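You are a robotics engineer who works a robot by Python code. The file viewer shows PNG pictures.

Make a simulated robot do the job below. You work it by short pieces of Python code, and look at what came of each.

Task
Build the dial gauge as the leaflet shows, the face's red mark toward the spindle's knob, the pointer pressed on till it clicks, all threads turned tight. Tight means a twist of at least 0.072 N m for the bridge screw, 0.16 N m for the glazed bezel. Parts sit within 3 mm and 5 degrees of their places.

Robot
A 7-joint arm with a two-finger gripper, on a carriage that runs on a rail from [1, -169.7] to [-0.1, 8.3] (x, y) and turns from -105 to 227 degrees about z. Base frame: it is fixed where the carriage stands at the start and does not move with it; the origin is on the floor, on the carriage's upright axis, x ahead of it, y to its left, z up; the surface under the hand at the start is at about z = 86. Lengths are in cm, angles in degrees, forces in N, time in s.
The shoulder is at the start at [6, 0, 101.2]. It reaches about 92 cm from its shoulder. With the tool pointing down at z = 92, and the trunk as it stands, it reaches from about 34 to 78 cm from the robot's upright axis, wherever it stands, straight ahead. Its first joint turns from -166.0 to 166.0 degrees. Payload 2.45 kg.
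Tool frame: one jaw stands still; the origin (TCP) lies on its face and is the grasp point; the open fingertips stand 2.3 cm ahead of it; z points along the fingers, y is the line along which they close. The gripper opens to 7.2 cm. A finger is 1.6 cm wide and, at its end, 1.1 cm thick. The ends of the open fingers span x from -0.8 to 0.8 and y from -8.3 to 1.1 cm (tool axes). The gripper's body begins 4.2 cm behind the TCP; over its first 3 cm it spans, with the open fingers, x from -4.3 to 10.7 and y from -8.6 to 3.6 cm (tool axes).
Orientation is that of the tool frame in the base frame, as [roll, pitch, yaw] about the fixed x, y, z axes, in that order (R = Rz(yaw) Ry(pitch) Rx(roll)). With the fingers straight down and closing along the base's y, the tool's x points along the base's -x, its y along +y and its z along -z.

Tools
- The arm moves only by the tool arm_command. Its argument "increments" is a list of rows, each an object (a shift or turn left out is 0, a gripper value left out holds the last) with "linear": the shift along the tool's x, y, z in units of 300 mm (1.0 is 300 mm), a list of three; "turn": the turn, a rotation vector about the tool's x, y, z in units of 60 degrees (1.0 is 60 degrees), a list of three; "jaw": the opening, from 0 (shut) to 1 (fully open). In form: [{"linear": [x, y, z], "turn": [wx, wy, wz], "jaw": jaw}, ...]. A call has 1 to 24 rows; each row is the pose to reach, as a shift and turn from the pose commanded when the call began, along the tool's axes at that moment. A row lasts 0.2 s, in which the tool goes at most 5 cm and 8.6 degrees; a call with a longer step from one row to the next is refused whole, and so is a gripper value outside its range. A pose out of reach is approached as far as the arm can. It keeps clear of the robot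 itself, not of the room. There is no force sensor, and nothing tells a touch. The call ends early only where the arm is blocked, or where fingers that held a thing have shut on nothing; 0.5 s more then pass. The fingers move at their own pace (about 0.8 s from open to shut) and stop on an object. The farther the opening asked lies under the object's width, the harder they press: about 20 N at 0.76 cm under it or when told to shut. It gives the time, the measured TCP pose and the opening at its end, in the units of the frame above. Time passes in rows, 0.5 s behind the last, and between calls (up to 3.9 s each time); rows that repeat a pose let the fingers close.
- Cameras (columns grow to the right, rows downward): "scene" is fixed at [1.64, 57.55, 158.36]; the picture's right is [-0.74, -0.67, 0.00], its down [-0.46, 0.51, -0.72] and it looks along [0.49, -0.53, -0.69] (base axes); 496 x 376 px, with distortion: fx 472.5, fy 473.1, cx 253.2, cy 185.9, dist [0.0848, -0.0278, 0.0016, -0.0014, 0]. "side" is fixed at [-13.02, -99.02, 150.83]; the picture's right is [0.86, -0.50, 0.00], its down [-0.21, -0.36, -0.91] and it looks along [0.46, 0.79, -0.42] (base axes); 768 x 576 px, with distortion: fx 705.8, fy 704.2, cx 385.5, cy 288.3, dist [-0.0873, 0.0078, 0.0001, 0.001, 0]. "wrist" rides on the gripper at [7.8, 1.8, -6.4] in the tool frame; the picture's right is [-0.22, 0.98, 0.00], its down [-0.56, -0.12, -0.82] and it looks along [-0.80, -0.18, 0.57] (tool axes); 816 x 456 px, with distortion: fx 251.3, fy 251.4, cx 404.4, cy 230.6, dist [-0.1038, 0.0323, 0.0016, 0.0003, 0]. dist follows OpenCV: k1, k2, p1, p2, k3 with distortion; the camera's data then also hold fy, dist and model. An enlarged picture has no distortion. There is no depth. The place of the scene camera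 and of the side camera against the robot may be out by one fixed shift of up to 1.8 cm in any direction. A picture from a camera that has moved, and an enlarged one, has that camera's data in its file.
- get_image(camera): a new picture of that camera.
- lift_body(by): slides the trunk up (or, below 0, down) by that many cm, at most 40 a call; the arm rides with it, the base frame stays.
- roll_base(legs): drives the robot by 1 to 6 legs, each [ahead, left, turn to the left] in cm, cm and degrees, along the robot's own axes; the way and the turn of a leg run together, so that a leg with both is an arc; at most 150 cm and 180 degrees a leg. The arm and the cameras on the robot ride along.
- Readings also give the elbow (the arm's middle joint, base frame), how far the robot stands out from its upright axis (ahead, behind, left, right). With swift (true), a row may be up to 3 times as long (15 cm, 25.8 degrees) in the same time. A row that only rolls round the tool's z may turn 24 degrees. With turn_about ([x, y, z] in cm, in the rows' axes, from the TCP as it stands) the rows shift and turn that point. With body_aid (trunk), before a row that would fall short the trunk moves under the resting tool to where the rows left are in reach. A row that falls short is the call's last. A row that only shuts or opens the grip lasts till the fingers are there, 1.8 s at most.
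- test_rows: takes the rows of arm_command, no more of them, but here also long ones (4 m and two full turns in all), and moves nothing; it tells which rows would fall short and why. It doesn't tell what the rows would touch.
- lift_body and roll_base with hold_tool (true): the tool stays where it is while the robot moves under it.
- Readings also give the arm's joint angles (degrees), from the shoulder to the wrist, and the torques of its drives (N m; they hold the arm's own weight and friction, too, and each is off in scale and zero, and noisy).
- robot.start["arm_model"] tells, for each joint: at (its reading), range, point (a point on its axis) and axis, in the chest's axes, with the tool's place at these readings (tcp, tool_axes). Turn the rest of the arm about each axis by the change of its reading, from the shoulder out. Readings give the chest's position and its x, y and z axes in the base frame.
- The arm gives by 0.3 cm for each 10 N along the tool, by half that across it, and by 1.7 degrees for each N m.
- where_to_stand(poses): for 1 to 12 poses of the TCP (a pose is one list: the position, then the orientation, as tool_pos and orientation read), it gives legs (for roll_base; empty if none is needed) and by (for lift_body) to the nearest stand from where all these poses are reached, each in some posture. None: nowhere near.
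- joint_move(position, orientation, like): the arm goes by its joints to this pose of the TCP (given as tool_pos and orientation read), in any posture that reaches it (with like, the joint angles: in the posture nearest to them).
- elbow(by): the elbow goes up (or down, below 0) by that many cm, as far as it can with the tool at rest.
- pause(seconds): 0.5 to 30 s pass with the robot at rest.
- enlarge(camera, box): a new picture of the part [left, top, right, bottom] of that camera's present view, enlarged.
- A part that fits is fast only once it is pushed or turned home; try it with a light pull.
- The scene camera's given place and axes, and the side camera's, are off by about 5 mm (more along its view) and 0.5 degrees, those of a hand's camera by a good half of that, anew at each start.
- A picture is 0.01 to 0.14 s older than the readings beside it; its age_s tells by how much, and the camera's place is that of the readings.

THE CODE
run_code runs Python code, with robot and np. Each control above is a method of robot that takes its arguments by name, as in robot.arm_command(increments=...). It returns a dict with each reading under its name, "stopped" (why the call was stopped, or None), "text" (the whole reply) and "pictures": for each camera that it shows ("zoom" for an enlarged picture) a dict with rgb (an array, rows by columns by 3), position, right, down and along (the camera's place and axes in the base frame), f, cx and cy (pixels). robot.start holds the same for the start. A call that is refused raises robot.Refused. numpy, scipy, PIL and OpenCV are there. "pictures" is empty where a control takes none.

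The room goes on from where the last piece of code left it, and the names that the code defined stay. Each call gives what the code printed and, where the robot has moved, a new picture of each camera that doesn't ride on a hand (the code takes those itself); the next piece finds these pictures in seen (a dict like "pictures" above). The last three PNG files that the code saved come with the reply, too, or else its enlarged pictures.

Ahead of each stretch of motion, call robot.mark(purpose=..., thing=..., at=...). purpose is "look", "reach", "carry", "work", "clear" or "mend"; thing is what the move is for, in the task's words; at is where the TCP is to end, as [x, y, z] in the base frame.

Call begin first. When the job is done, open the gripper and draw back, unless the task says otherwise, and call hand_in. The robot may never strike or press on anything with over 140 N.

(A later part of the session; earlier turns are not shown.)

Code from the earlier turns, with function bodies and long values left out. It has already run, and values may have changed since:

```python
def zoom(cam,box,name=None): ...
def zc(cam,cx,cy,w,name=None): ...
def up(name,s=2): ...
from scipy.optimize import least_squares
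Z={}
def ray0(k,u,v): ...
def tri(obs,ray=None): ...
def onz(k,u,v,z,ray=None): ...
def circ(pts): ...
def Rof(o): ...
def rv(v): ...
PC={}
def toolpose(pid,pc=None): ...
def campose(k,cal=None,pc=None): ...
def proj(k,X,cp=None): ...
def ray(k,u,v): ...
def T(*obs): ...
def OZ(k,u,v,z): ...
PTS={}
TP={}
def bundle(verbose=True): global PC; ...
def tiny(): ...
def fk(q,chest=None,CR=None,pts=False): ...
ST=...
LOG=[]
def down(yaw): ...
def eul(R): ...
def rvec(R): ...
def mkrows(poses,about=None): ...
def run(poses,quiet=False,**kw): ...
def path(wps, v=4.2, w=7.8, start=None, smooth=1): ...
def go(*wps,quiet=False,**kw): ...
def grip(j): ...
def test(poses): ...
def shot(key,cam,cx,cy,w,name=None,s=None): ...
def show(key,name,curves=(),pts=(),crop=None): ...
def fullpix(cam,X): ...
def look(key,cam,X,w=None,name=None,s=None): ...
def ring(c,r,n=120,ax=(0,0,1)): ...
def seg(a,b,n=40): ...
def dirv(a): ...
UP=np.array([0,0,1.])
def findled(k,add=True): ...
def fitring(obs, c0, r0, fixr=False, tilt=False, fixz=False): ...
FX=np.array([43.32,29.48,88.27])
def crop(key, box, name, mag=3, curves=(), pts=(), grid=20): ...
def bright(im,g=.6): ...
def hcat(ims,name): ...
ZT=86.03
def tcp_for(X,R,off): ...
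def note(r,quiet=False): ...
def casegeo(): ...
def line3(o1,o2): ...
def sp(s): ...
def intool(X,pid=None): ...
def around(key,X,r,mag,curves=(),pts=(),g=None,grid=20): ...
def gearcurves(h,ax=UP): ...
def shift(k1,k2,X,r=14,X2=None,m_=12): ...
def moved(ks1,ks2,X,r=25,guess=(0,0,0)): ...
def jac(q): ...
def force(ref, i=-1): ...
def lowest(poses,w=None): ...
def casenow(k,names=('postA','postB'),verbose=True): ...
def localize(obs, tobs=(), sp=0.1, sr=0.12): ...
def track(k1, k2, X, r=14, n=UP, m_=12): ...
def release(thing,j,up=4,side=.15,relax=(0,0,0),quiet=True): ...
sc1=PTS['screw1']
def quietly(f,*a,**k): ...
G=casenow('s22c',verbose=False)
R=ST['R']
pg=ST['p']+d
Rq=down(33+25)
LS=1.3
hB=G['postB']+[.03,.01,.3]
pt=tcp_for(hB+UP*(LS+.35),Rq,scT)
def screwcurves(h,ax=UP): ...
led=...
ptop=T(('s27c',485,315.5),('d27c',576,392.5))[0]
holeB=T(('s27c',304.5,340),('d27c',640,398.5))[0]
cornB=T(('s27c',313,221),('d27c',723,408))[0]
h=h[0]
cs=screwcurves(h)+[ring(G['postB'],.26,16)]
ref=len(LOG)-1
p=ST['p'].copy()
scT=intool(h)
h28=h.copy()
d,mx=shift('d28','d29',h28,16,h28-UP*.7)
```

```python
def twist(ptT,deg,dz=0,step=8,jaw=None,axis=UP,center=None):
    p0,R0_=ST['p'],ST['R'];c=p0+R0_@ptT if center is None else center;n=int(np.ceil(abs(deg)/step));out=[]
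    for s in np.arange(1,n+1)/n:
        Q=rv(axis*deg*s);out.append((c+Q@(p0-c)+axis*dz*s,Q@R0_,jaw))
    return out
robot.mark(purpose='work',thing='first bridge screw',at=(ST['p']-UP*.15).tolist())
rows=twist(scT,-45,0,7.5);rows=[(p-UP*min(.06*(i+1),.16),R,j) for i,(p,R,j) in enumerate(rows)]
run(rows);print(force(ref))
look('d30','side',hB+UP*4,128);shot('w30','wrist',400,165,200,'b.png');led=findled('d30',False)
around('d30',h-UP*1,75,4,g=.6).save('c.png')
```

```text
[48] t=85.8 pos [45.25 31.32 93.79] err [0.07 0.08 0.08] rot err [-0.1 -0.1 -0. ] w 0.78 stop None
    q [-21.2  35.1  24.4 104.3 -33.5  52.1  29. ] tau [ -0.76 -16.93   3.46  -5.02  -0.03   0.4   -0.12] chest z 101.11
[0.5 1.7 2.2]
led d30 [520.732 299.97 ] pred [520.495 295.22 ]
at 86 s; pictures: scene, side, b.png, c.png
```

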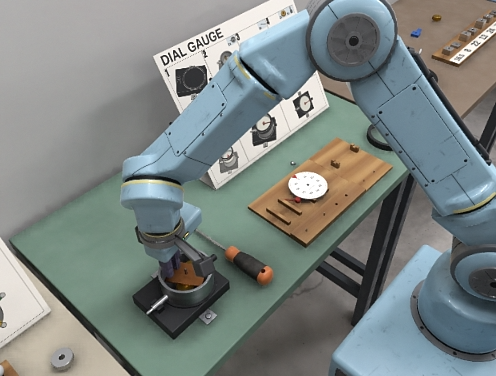

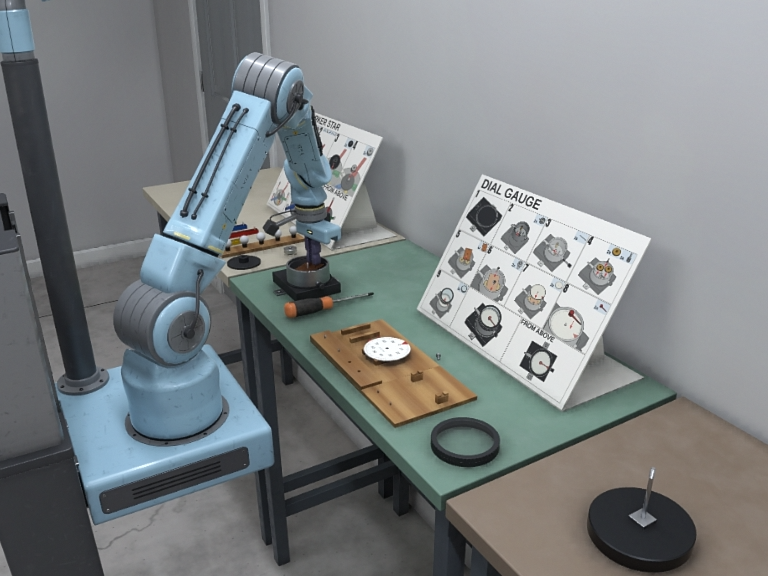

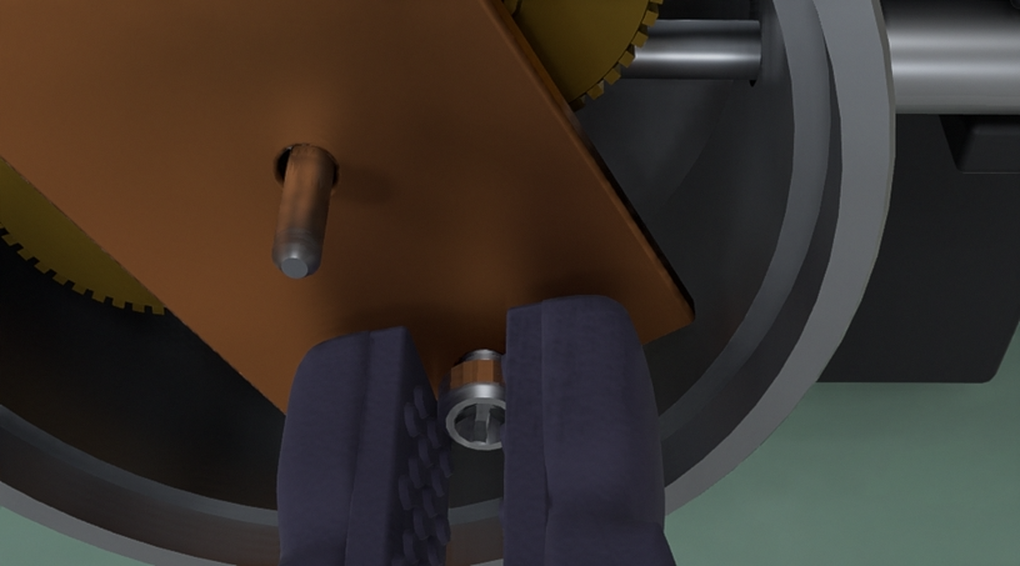

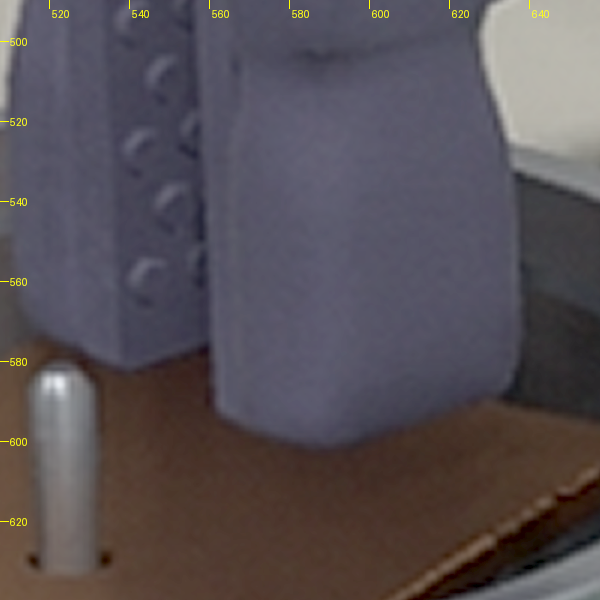

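```python
sh=T(('s27s',482.5,377),('d27s',567.5,409));st=T(('s27s',544,379),('d27s',569.5,452));print(sh,st,np.linalg.norm(sh[0]-st[0]))
axs=sh[0]-st[0];axs/=np.linalg.norm(axs);azs=np.degrees(np.arctan2(axs[1],axs[0]));els=np.degrees(np.arcsin(axs[2]));print(azs,els)
cs=screwcurves(sh[0],axs)
hcat([around('s27s',[51,-9.3,86.3],60,4,cs),around('d27s',[51,-9.3,86.3],60,4,cs)],'a.png')
TH2=T(('s_sp',389,737),('d_face',301,664));print('tray holes',PTS['hole1'],TH2)
shot('s_lf','scene',240,95,250,s=1);shot('d_lf','side',535,290,330,s=1)
hcat([crop('s_lf',(0,0,496,375),None,1.3,grid=50),crop('d_lf',(0,0,768,576),None,1,grid=50)],'b.png')
```

```text
(array([51.064, -8.929, 86.528]), [0.026, 0.026]) (array([50.396, -9.962, 86.233]), [0.003, 0.003]) 1.265166943658526
57.117032916628006 13.498832916680204
tray holes [35.521 -4.469 87.382] (array([35.504, -7.979, 87.398]), [0.002, 0.002])
at 86 s; pictures: a.png, b.png
```

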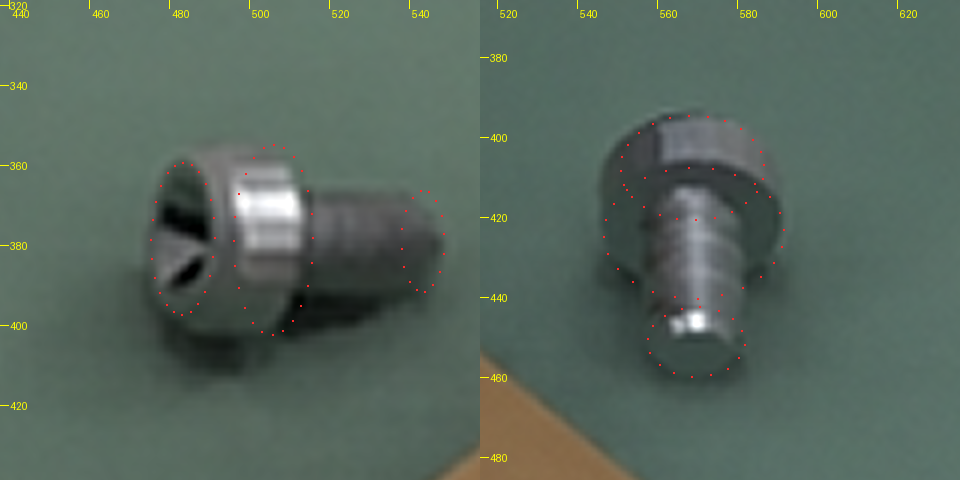

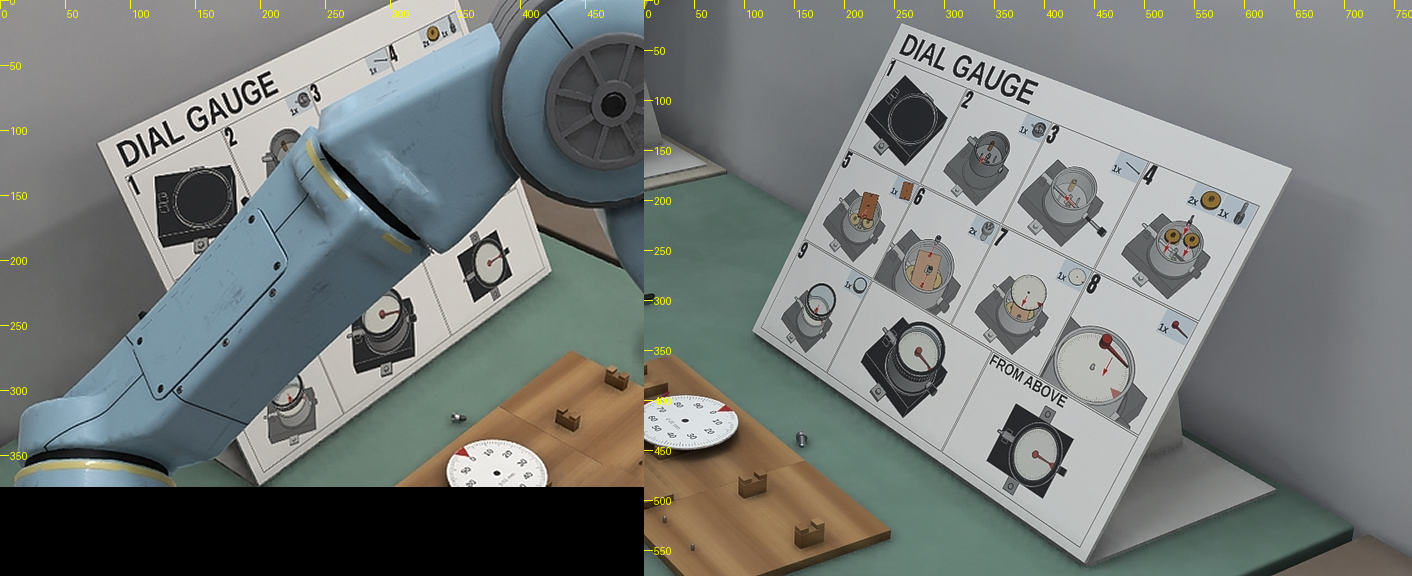

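```python
L1=T(('s_lf',74,110),('d_lf',258,24))[0];L2=T(('s_lf',423,208),('d_lf',440,563))[0];L3=T(('s_lf',199,373),('d_lf',108,331))[0]
LN=np.cross(L1-L3,L2-L3);LN/=np.linalg.norm(LN)*-np.sign(LN[0]);print(L1,L2,L3,LN)
def boxpts(x,y,z,n=4): return np.array([[a,b,c] for a in np.linspace(*x,n) for b in np.linspace(*y,n) for c in np.linspace(*z,n)])
def cylpts(r,z0,z1): return np.concatenate([ring([0,0,z],r,16) for z in np.linspace(z0,z1,4)])
def hand(j): return {'fing':np.r_[boxpts((-.8,.8),(0,1.1),(-4.2,2.3)),boxpts((-.8,.8),(-j-1.1,-j),(-4.2,2.3))],'body':boxpts((-2.3,2.3),(-8.6,2.8),(-7.3,-4.2),6),'box':boxpts((-4.3,-2),(-1.6,1.6),(-9,-5.5)),'flange':cylpts(3.6,-10.8,-7.3),'cam':np.r_[boxpts((7.3,10.7),(.3,3.6),(-9,-5.2)),seg([3,.7,-8],[8,1.8,-6.8],6),seg([3,.7,-10.5],[9,2,-10],6)],'wrist':cylpts(5.2,-23,-12)}
def clearance(poses):
    out={}
    for p,R,j in poses:
        for k,c in hand(j or 1).items():
            X=p+c@R.T
            dl=((X-L3)@LN)[(X[:,1]<9.5)&(X[:,1]>-34)]
            dt=np.maximum(X[:,2]-ZT,30.4-X[:,0]);rr=np.linalg.norm(X[:,:2]-[43.3,29.5],axis=1)
            dc=np.maximum(X[:,2]-92.13,rr-4.6);df=np.max([X[:,2]-88.7,38.1-X[:,0],X[:,0]-48.5,24.4-X[:,1],X[:,1]-38.6],0)
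            dy=np.max([X[:,2]-88.4,33.4-X[:,0],X[:,0]-49.1,-23.6-X[:,1],X[:,1]-8],0)
            for n,d in (('leaflet',dl),('table',dt),('case',dc),('fixture',df),('tray88.4',dy)):
                if len(d) and d.min()<min(2.5,out.get((k,n),9)): out[(k,n)]=round(float(d.min()),2)
    print('clearance',out)
def tilted(az,t,yaw): return rv(dirv(az+90)*t)@down(yaw)
Rp=tilted(azs,10,azs);hc=sh[0]-axs*.25;hcT=np.array([.45,-.47,2.1])
pg=tcp_for(hc,Rp,hcT);clearance([(pg,Rp,1.4)])
axT=Rp.T@axs;Rl=rv(dirv(azs+90)*-(90-els))@Rp;print(Rl@axT,Rl[:,2])
pl=tcp_for(TH2[0]+UP*.5,Rl,hcT);clearance([(pl,Rl,1.4)])
pp=path([(ST['p']+UP*4,None,1.4),(pg+UP*5,Rp,1.4),(pg,None,None),(pg+UP*5,None,None),(pl+UP*3,Rl,None),(pl,None,None)])
test(pp);tiny()
```

```text
[ 72.707   8.78  112.467] [ 58.063 -33.267  86.544] [57.697  8.603 86.55 ] [-0.865 -0.008  0.501]
clearance {('fing', 'table'): 0.03, ('fing', 'tray88.4'): 0.31, ('body', 'leaflet'): 1.14}
[-0.  0.  1.] [ 0.498  0.77  -0.399]
clearance {('fing', 'table'): 1.47, ('fing', 'tray88.4'): -0.9, ('body', 'tray88.4'): 0.31, ('flange', 'tray88.4'): 1.32, ('cam', 'table'): 0.66}
25 rows: every row is in reach
at 86 s; pictures: scene, side, t.png
```

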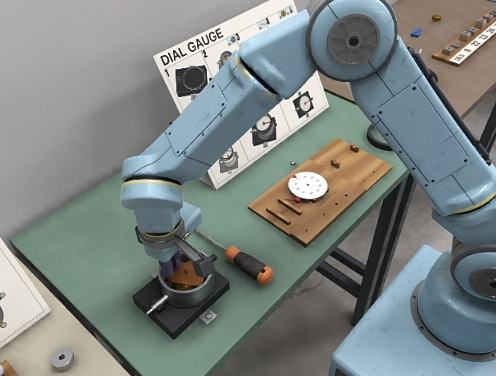

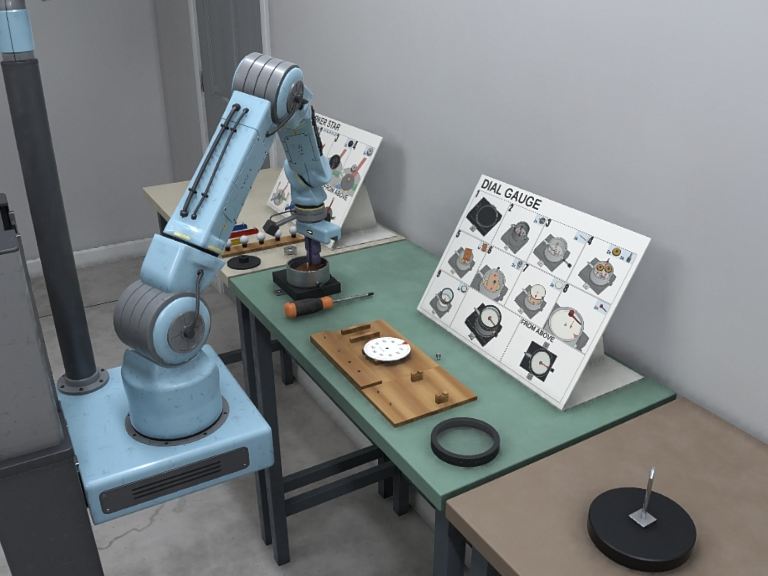

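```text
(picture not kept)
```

```python
release('first bridge screw',1.3,up=3,side=.1)
Rp=tilted(azs,8,azs);hcT=np.array([.45,-.47,2.05]);pg=tcp_for(hc,Rp,hcT)
robot.mark(purpose='mend',thing='toppled bridge screw',at=pg.tolist())
pre=pg+Rp@[0,.2,0]+UP*1.2
pp=path([(pre+[-1.5,4,5],Rp,1.4),(pre,None,None,2)]);pp=[(p,R,1.3) for p,R,j in pp];clearance(pp);run(pp)
look('s31','scene',hc+UP*1,82);look('d31','side',hc+UP*4,128);shot('w31','wrist',390,150,136,'c.png');led=findled('d31',False)
look('s31c','scene',FX+UP*2.5,82,'a.png');look('d31c','side',FX+UP*3,128)
hcat([around('d31',hc+UP*.7,80,3),crop('d31c',(540,350,700,470),None,4)],'b.png')
```

```text
clearance {('fing', 'case'): 1.89, ('fing', 'tray88.4'): -0.09, ('fing', 'table'): 1.22, ('body', 'leaflet'): 2.02}
[50] t=90.6 pos [50.81 -8.16 89.59] err [ 0.04 -0.   -0.05] rot err [ 0.2  0.2 -0.4] w 1.28 stop None
    q [ 26.5  36.4  25.5 113.3 -46.3  49.2 -47.9] tau [ -1.17 -17.85   4.06  -5.06  -0.18   0.16  -0.1 ] chest z 101.14
led d31 [644.694 207.739] pred [648.182 209.84 ]
at 91 s; pictures: scene, side, c.png, a.png, b.png
```

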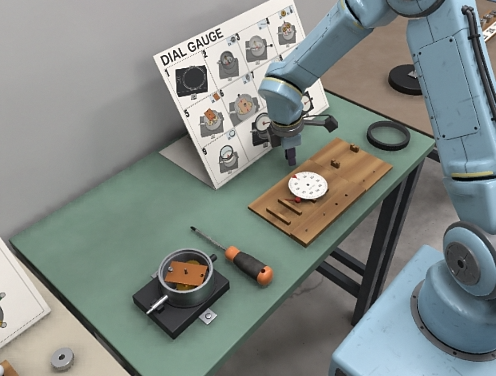

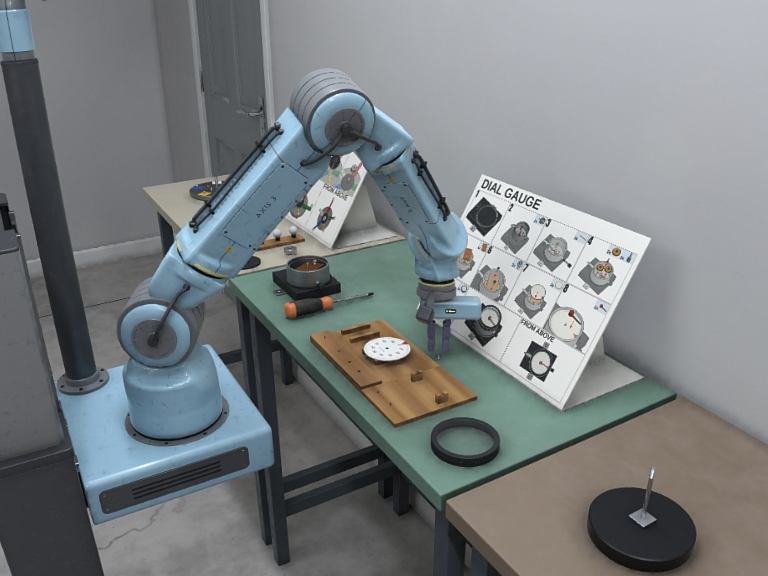

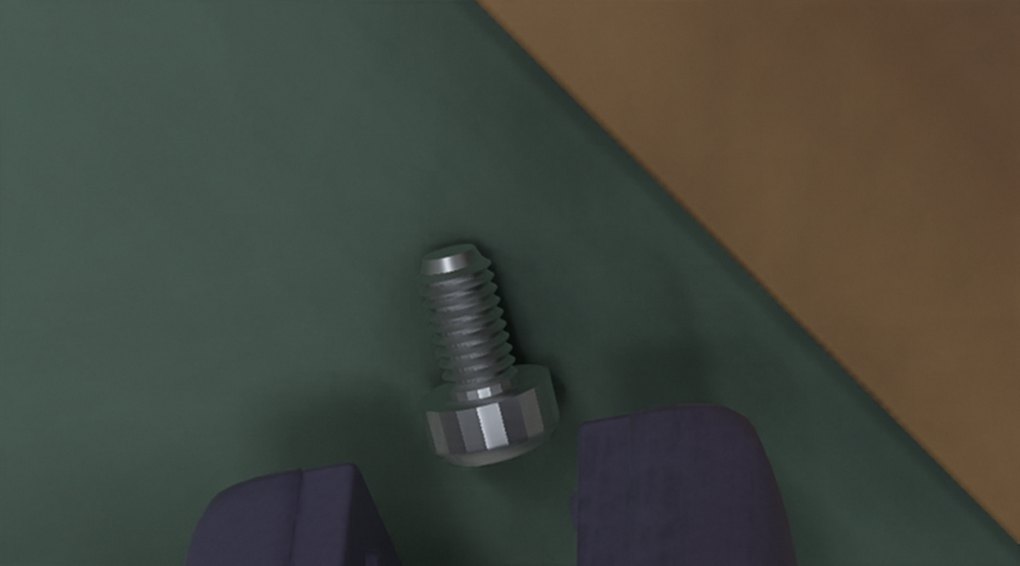

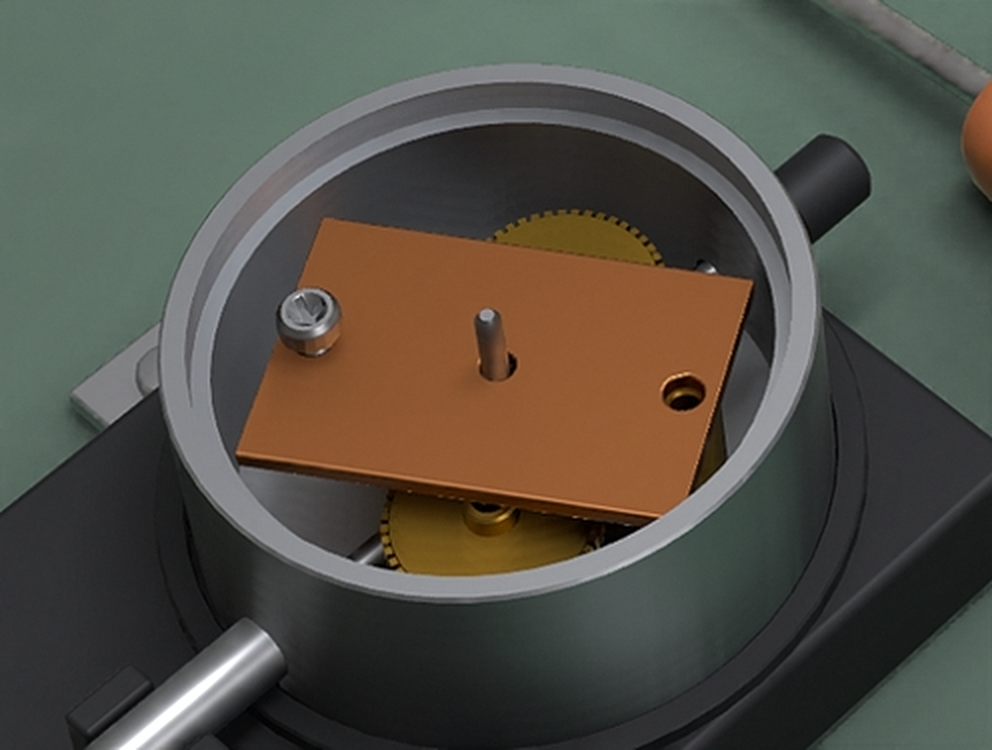

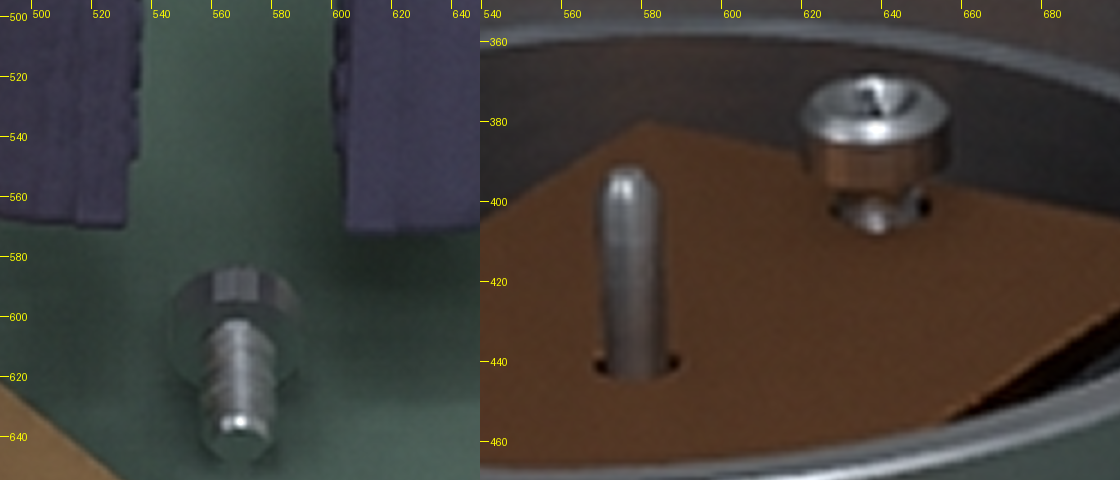

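```python
localize([('w31',st[0],452,252),('w31',sh[0]-axs*.47,487.5,391)],[('d31',TP['led'],*led),('d31',TP['f+'],531.5,570)])
print(intool(hc))
ref=len(LOG)-1;R=ST['R'];pg=ST['p']+R@(intool(hc)-hcT)
go((pg+R@[0,.15,0]+UP*.5,None,None,.5),(pg,None,None,.25));print(force(ref))
grip(0)
shot('w32','wrist',390,165,136,'a.png')
axT=R.T@axs;Rl=rv([0,0,-7])@rv(dirv(azs+90)*-(90-els))@R;hcT2=hcT+[0,.06,0]
pl=tcp_for(TH2[0]+UP*(1.05+.35),Rl,hcT2)
pp=path([(pg+UP*1.2,None,None,1),(pg+[-2,0,5.5],None,None,3),(pl+UP*3+[-.5,0,0],Rl,None),(pl,None,None,1.2)]);clearance(pp);clearance([(pl-UP*.9,Rl,1)]);test(pp+[(pl-UP*1,Rl,0)])
```

```text
loc [-0.104 -0.076  0.086 -0.084 -0.046 -0.005] res [ 0.2  3.3 -1.6 -3.8  0.8  0.4  1.   0.4] vs cmd [-0.06  -0.081  0.039]
[ 0.172 -0.692  3.26 ]
[51] t=91.9 pos [51.01 -8.18 88.35] err [-0.    0.01 -0.05] rot err [ 0.1  0.2 -0.3] w 1.28 stop None
    q [ 25.7  37.8  24.6 113.2 -46.9  47.7 -46.5] tau [ -0.89 -17.23   4.15  -4.63  -0.17   0.21  -0.14] chest z 101.14
[0.5 0.  1.2]
[52] t=92.4 pos [51.   -8.17 88.35] err [-0.01  0.02 -0.05] rot err [ 0.2 -0.   0.3] w 0.79 stop None
    q [ 25.8  37.8  24.7 113.2 -47.   47.7 -46.8] tau [ -0.91 -17.72   3.98  -4.82  -0.2    0.22  -0.08] chest z 101.14
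clearance {('fing', 'table'): 0.46, ('fing', 'tray88.4'): -0.02, ('body', 'leaflet'): 1.43, ('cam', 'tray88.4'): 1.9, ('cam', 'table'): 1.26, ('body', 'tray88.4'): 0.97, ('flange', 'tray88.4'): 2.33}
clearance {('fing', 'table'): 1.45, ('fing', 'tray88.4'): -0.92, ('body', 'table'): 2.44, ('body', 'tray88.4'): 0.07, ('flange', 'table'): 2.36, ('flange', 'tray88.4'): 2.06, ('cam', 'table'): 1.38}
18 rows: would fall short: row 13, 14, 15, 16, 17, 18 (row 13: joint 4 at its end (1 is at the shoulder); short by 1.5 cm and 7.0 degrees; the last pose is in reach with the trunk moved by 5.0 cm; with body_aid the robot looks for a place from which the rows are in reach)
at 92 s; pictures: scene, side, a.png
```

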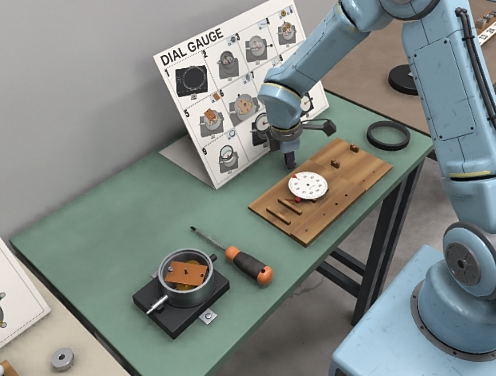

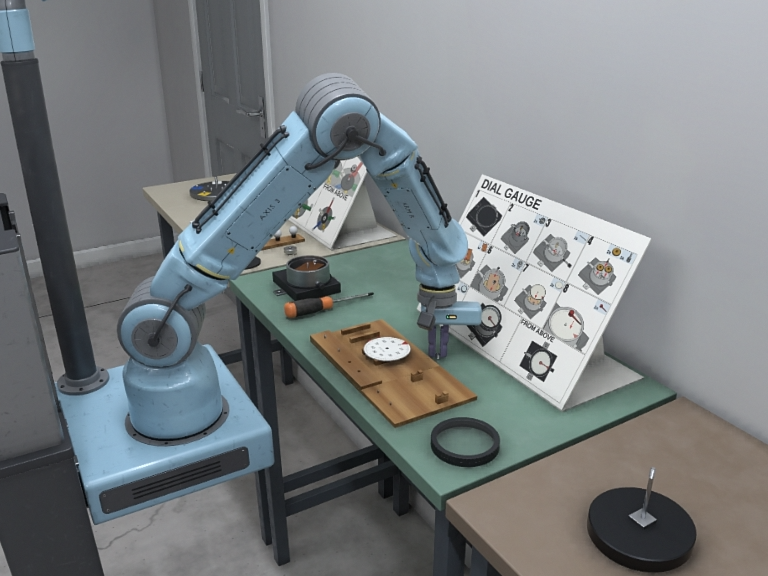

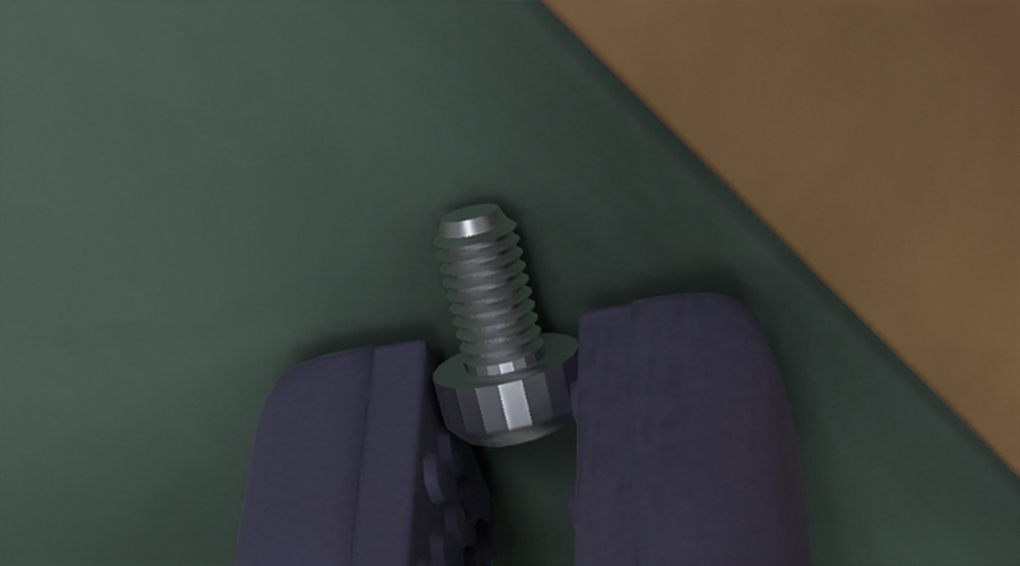

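```python
robot.mark(purpose='mend',thing='toppled bridge screw',at=(pl-UP*.9).tolist())
r=robot.lift_body(by=9);ST['p']=ST['p']+UP*9;note(r);print(r['trunk travel left (down, up)'])
pp=path([(pl+UP*3+[-.5,0,0],Rl,None),(pl,None,None,1.2)]);clearance(pp)
def reach(poses):
    idx=np.unique(np.round(np.linspace(0,len(poses)-1,min(24,len(poses)))).astype(int))
    t=robot.test_rows(increments=mkrows([poses[i] for i in idx]))['text'];print(len(poses),t);return t.startswith('every')
if reach(pp+[(pl-UP*1,Rl,0)]):
    run(pp)
    th=TH2[0]
    look('s33','scene',th+UP*1,82);look('d33','side',th+UP*1,128);shot('w33','wrist',390,150,160,'c.png')
    pc,Rc=toolpose(ST['pid']);h=pc+Rc@(hcT2+axT*.25);cs=screwcurves(h,Rc@axT)+[ring(th,.3,16)];print(h-th)
    hcat([around('s33',th+UP*.8,100,3,cs,g=.7),around('d33',th+UP*.8,100,3,cs,g=.7)],'b.png')
```

```text
[53] t=94.1 pos [51.03 -8.16 97.37] err [ 0.02  0.03 -0.03] rot err [0.1 0.  0.3] w 0.79 stop None
    q [ 25.8  37.9  24.8 113.1 -47.1  47.8 -46.8] tau [ -0.58 -17.91   4.22  -5.02  -0.12   0.34  -0.16] chest z 110.2
[-58.5, 0.5]
clearance {('cam', 'tray88.4'): 2.12, ('cam', 'table'): 1.38, ('fing', 'tray88.4'): -0.02, ('body', 'tray88.4'): 0.97, ('flange', 'tray88.4'): 2.33, ('fing', 'table'): 2.35}
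15 every row is in reach
[54] t=97.1 pos [34.   -9.05 89.99] err [-0.07  0.    0.02] rot err [-0.1  0.  -0. ] w 0.79 stop None
    q [104.4  88.9  58.1 143.6 -49.9   7.8 -72.4] tau [ -1.22 -14.6    8.8    3.37   0.    -0.23  -0.21] chest z 110.2
[-0.073  0.002  1.67 ]
at 97 s; pictures: scene, side, c.png, b.png
```

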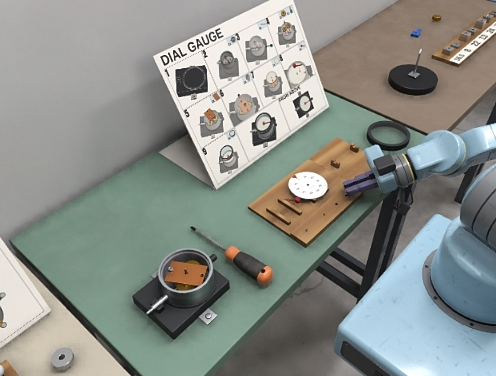

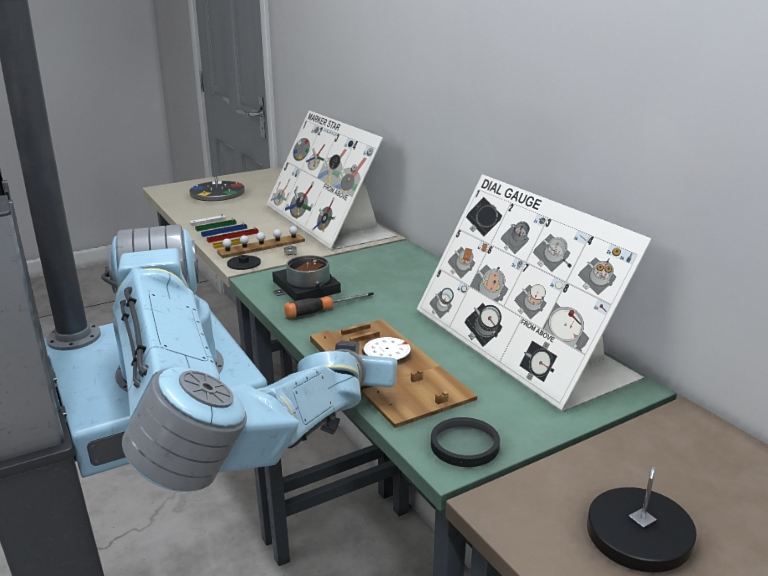

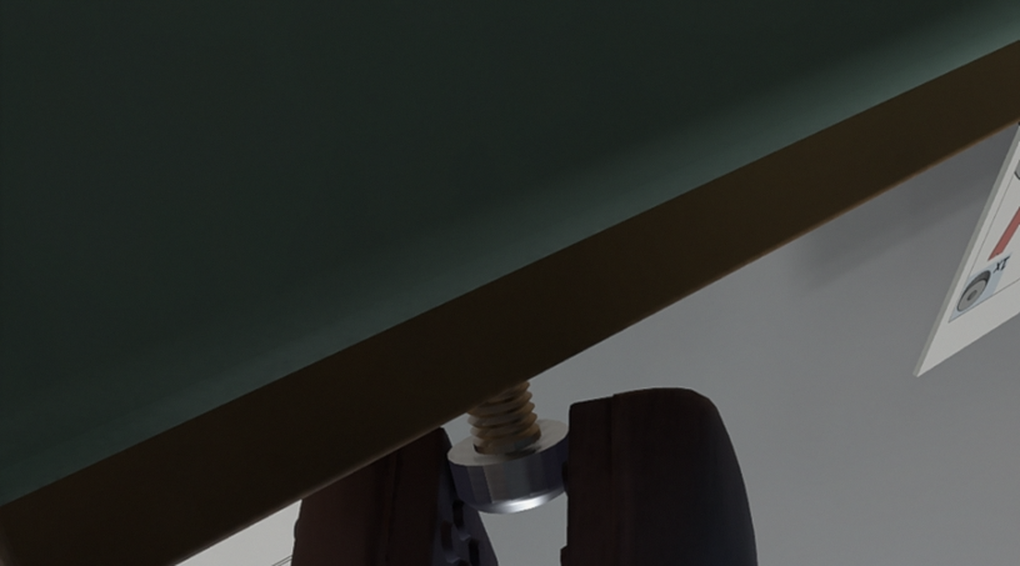

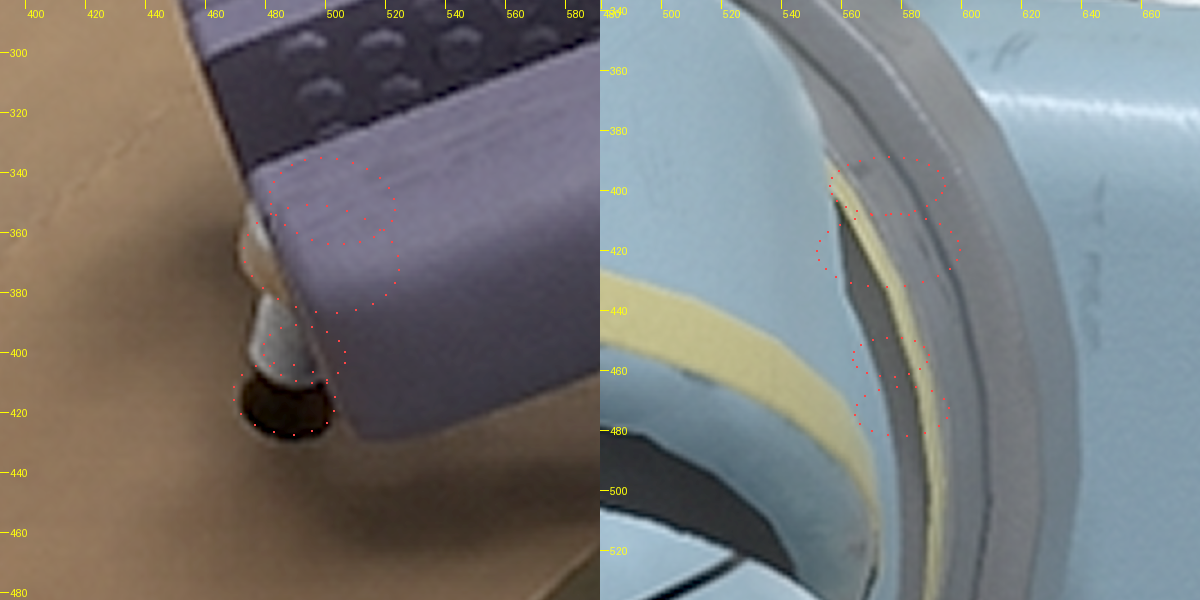

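```python
E1=T(('s_sp',627,660),('d_face',322,806))[0];E2=OZ('s_tab',430,360,E1[2]);print(E1,E2,th)
def f(x):
    pid=ST['pid'];cp=campose('w33',None,{pid:x});a,b=proj('w33',np.array([E1+(E2-E1)*.1,E1+(E2-E1)*.4]),cp);n=np.array([b[1]-a[1],a[0]-b[0]]);n/=np.linalg.norm(n)
    r=[(np.array(uv)-a)@n/3 for uv in ((170,566),(600,342),(1019,122))];p,R=toolpose(pid,{pid:x})
    return np.r_[r,(proj('s33',p+R@TP['f-'])-[474.5,339])/1.3,x[:3]/.08,x[3:]/.1]
s=least_squares(f,np.zeros(6));PC[ST['pid']]=s.x;print(s.x,s.fun[:5])
pc,Rc=toolpose(ST['pid'])
# screw in the hand, from the wrist picture at the grip
p32,R32=toolpose(Z['w32']['pid'])
def onplane(k,u,v,X,n):
    p,d=ray(k,u,v);return p+d*((X-p)@n)/(d@n)
tipS=T(('w32',470,214),)[0] if 0 else None
for zz in (2.35,2.42,2.5): print(zz,intool(onplane('w32',470,214,p32+R32@[0,0,zz],R32[:,2]),Z['w32']['pid']),intool(onplane('w32',507,363,p32+R32@[0,0,zz-.3],R32[:,2]),Z['w32']['pid']))
print('model tip',hcT2-axT*1.03)
zt=(pc+Rc@(hcT2-axT*1.0))[2];print(zt,OZ('s33',488.5,400.5,zt)-OZ('s33',487,416,th[2]));tiny()
```

```text
[ 33.516 -12.45   87.346] [33.652  8.031 87.346] [35.504 -7.979 87.398]
[ 0.106 -0.074 -0.099  0.013 -0.012 -0.001] [-0.212 -0.325  0.077 -0.091  0.403]
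2.35 [ 1.564 -0.385  2.35 ] [ 0.682 -0.395  2.05 ]
2.42 [ 1.511 -0.404  2.42 ] [ 0.62  -0.414  2.12 ]
2.5 [ 1.452 -0.425  2.5  ] [ 0.549 -0.436  2.2  ]
model tip [ 1.408 -0.41   2.427]
87.71870834108233 [ 0.049 -0.043  0.321]
at 97 s; pictures: t.png
```

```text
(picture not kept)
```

```python
ref=len(LOG)-1;p=ST['p']+[-.03,.03,0]
go((p-UP*.15,None,None,.15),(p-UP*.82,None,None,.2));print(force(ref))
look('s34','scene',th+UP*1,82);around('s34',th+UP*.8,100,3,[ring(th,.3,16)],g=.7).save('a.png')
```

```text
[55] t=98.6 pos [34.18 -9.1  89.08] err [ 0.14 -0.08 -0.07] rot err [-0.2  0.1 -0.1] w 0.79 stop None
    q [104.3  89.7  57.  143.  -50.4   7.7 -73. ] tau [ -0.87 -13.96   8.7    3.52  -0.09  -0.15  -0.28] chest z 110.2
[0.6 0.  0.1]
at 99 s; pictures: scene, side, a.png
```

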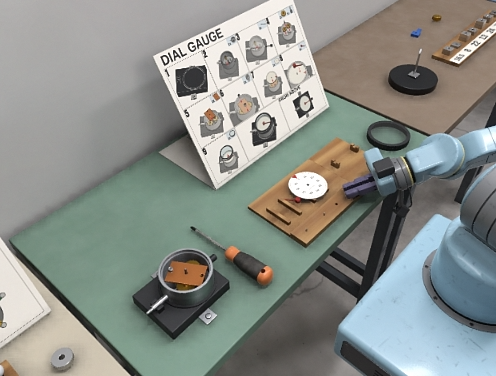

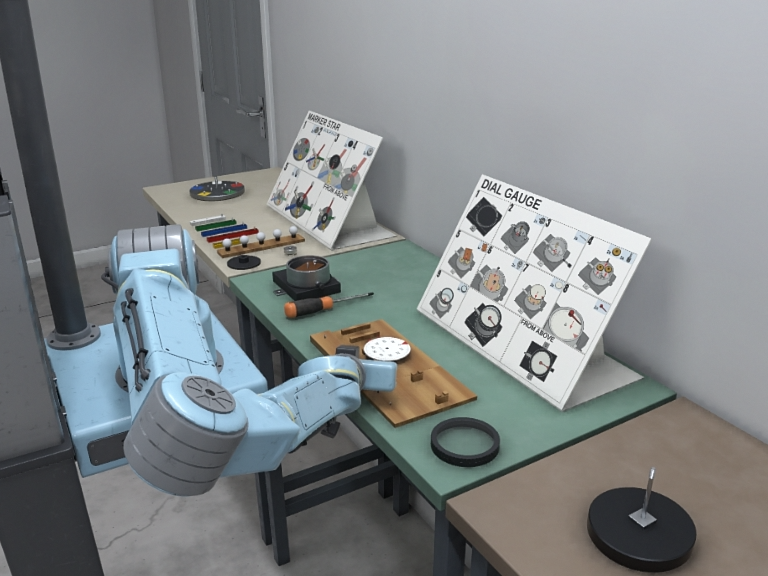

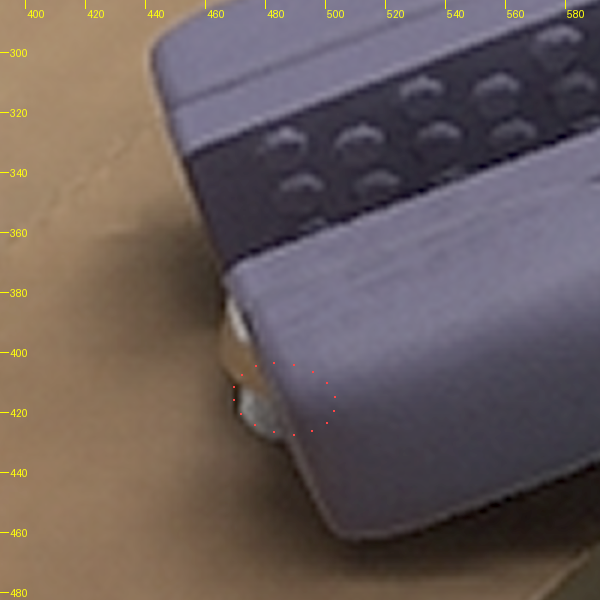

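```python
p=ST['p'].copy();R=ST['R'].copy();Rn=down(42);top=th+UP*.7
pre=tcp_for(top+UP*.55,Rn,[.3,-.65,2.3])
robot.mark(purpose='mend',thing='second bridge screw',at=tcp_for(top,Rn,[.3,-.47,1.95]).tolist())
def arc(pT,X0,R0_,X1,R1,j,n=8): return [(tcp_for(X0+(X1-X0)*s,rv(rvec(R1@R0_.T)*s)@R0_,pT),rv(rvec(R1@R0_.T)*s)@R0_,j) for s in np.arange(1,n+1)/n]
pT=np.array([.3,-.65,2.3]);p1=p+R@[0,.2,0]+UP*.8
rows=[(p,R,1.3),(p,R,1.3)]+path([(p1,None,1.3,.6)]+arc(pT,p1+R@pT,R,top+UP*.55,Rn,1.3),start=(p,R,1.3))
clearance(rows)
if reach(rows):
    run(rows)
    look('s35','scene',th+UP*1,82);look('d35','side',th+UP*4,128);shot('w35','wrist',390,150,136,'c.png');led=findled('d35',False)
    hcat([around('s35',th+UP*.8,100,3,g=.7),around('d35',th+UP*.8,100,3,screwcurves(top),g=.7)],'b.png')
```

```text
clearance {('fing', 'table'): 1.53, ('fing', 'tray88.4'): -0.84, ('body', 'tray88.4'): 0.15, ('flange', 'table'): 2.44, ('flange', 'tray88.4'): 2.14, ('cam', 'table'): 1.41}
14 would fall short: row 6, 7, 8, 9, 10, 11, 12, 13, 14 (row 6: joint 4 at its end (1 is at the shoulder); short by 0.3 cm and 4.0 degrees; another posture of the arm reaches the last pose; with body_aid the robot looks for a place from which the rows are in reach)
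at 99 s; pictures: scene, side
```

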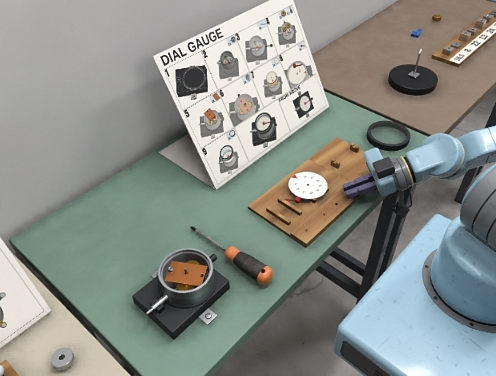

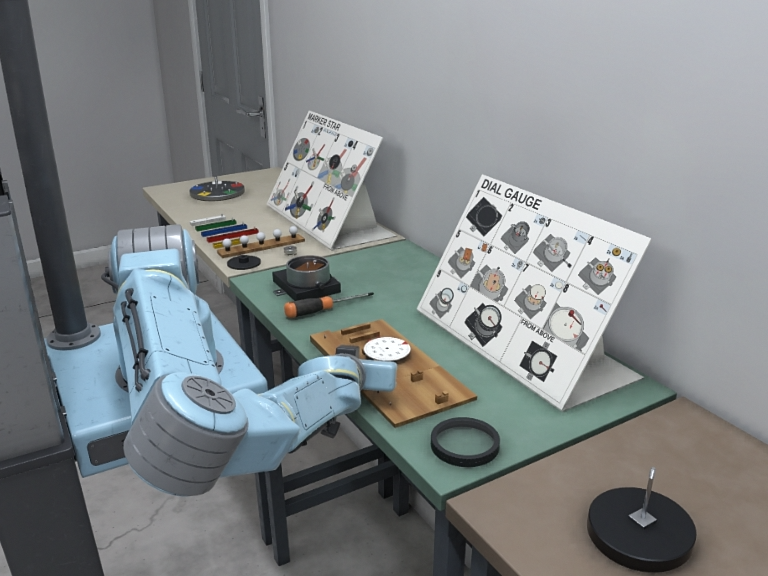

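```python
def wd(p,R): return np.linalg.norm(p-R[:,2]*18.16-(ST['chest']+ST['CR']@[6,0,0]))
for q4 in (143,145,147):
    q=ST['q'].copy();q[3]=q4;print(q4,wd(*fk(q)))
print([round(wd(p_,R_),1) for p_,R_,j in rows])
Rm=tilted(262,42,52);Rm2=tilted(275,15,45);X0=p1+R@pT;X1=top+UP*.55
rows=[(p,R,1.3),(p,R,1.3)]+path([(p1,None,1.3,.6)]+arc(pT,X0,R,X1,Rm,1.3,4)+arc(pT,X1,Rm,X1,Rm2,1.3,4)+arc(pT,X1,Rm2,X1,Rn,1.3,2),start=(p,R,1.3))
print([round(wd(p_,R_),1) for p_,R_,j in rows]);clearance(rows);reach(rows);tiny()
```

```text
143 31.402864890170566
145 30.28155044427737
147 29.154930486001277
[np.float64(31.4), np.float64(31.4), np.float64(31.2), np.float64(30.7), np.float64(29.4), np.float64(28.4), np.float64(27.7), np.float64(27.2), np.float64(27.0), np.float64(27.2), np.float64(27.7), np.float64(28.5), np.float64(29.5), np.float64(30.1)]
[np.float64(31.4), np.float64(31.4), np.float64(31.2), np.float64(30.9), np.float64(31.1), np.float64(31.6), np.float64(32.4), np.float64(33.4), np.float64(34.5), np.float64(34.2), np.float64(33.3), np.float64(32.7), np.float64(32.3), np.float64(31.5), np.float64(30.5), np.float64(30.1)]
clearance {('fing', 'table'): 1.53, ('fing', 'tray88.4'): -0.84, ('body', 'tray88.4'): 0.15, ('flange', 'table'): 2.44, ('flange', 'tray88.4'): 2.14, ('cam', 'table'): 1.41}
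16 every row is in reach
at 99 s; pictures: scene, side, t.png
```

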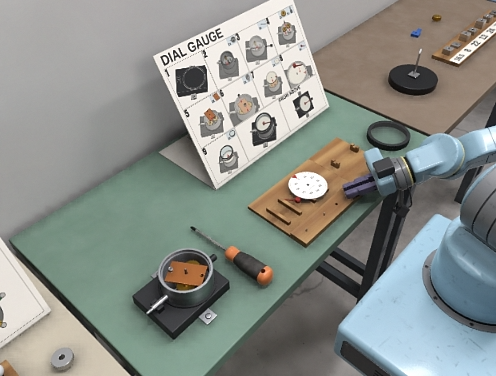

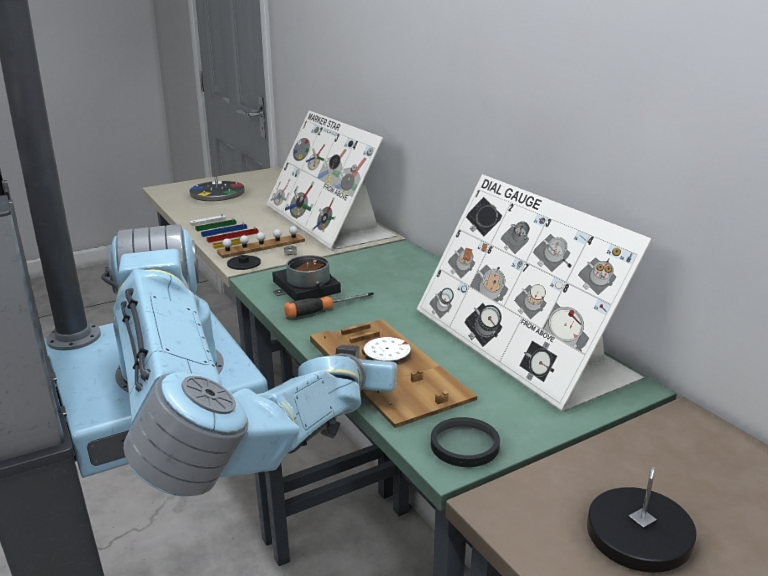

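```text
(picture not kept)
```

```python
run(rows)
look('s35','scene',th+UP*1,82);look('d35','side',th+UP*4,128);shot('w35','wrist',390,150,136,'c.png');led=findled('d35',False)
hcat([around('s35',th+UP*.8,100,3,g=.7),around('d35',th+UP*.8,100,3,screwcurves(top),g=.7)],'b.png')
```

```text
[56] t=102.6 pos [35.26 -7.35 90.82] err [-0.03 -0.05 -0.13] rot err [-0.1  0.1 -0.3] w 1.29 stop None
    q [ 14.6  34.6   0.6 145.1 -49.8   0.5  -6.2] tau [ -1.41 -13.82   1.51  -1.45   0.03   0.22  -0.17] chest z 110.34
led d35 [593.469 236.02 ] pred [595.866 242.491]
at 103 s; pictures: scene, side, c.png, b.png
```

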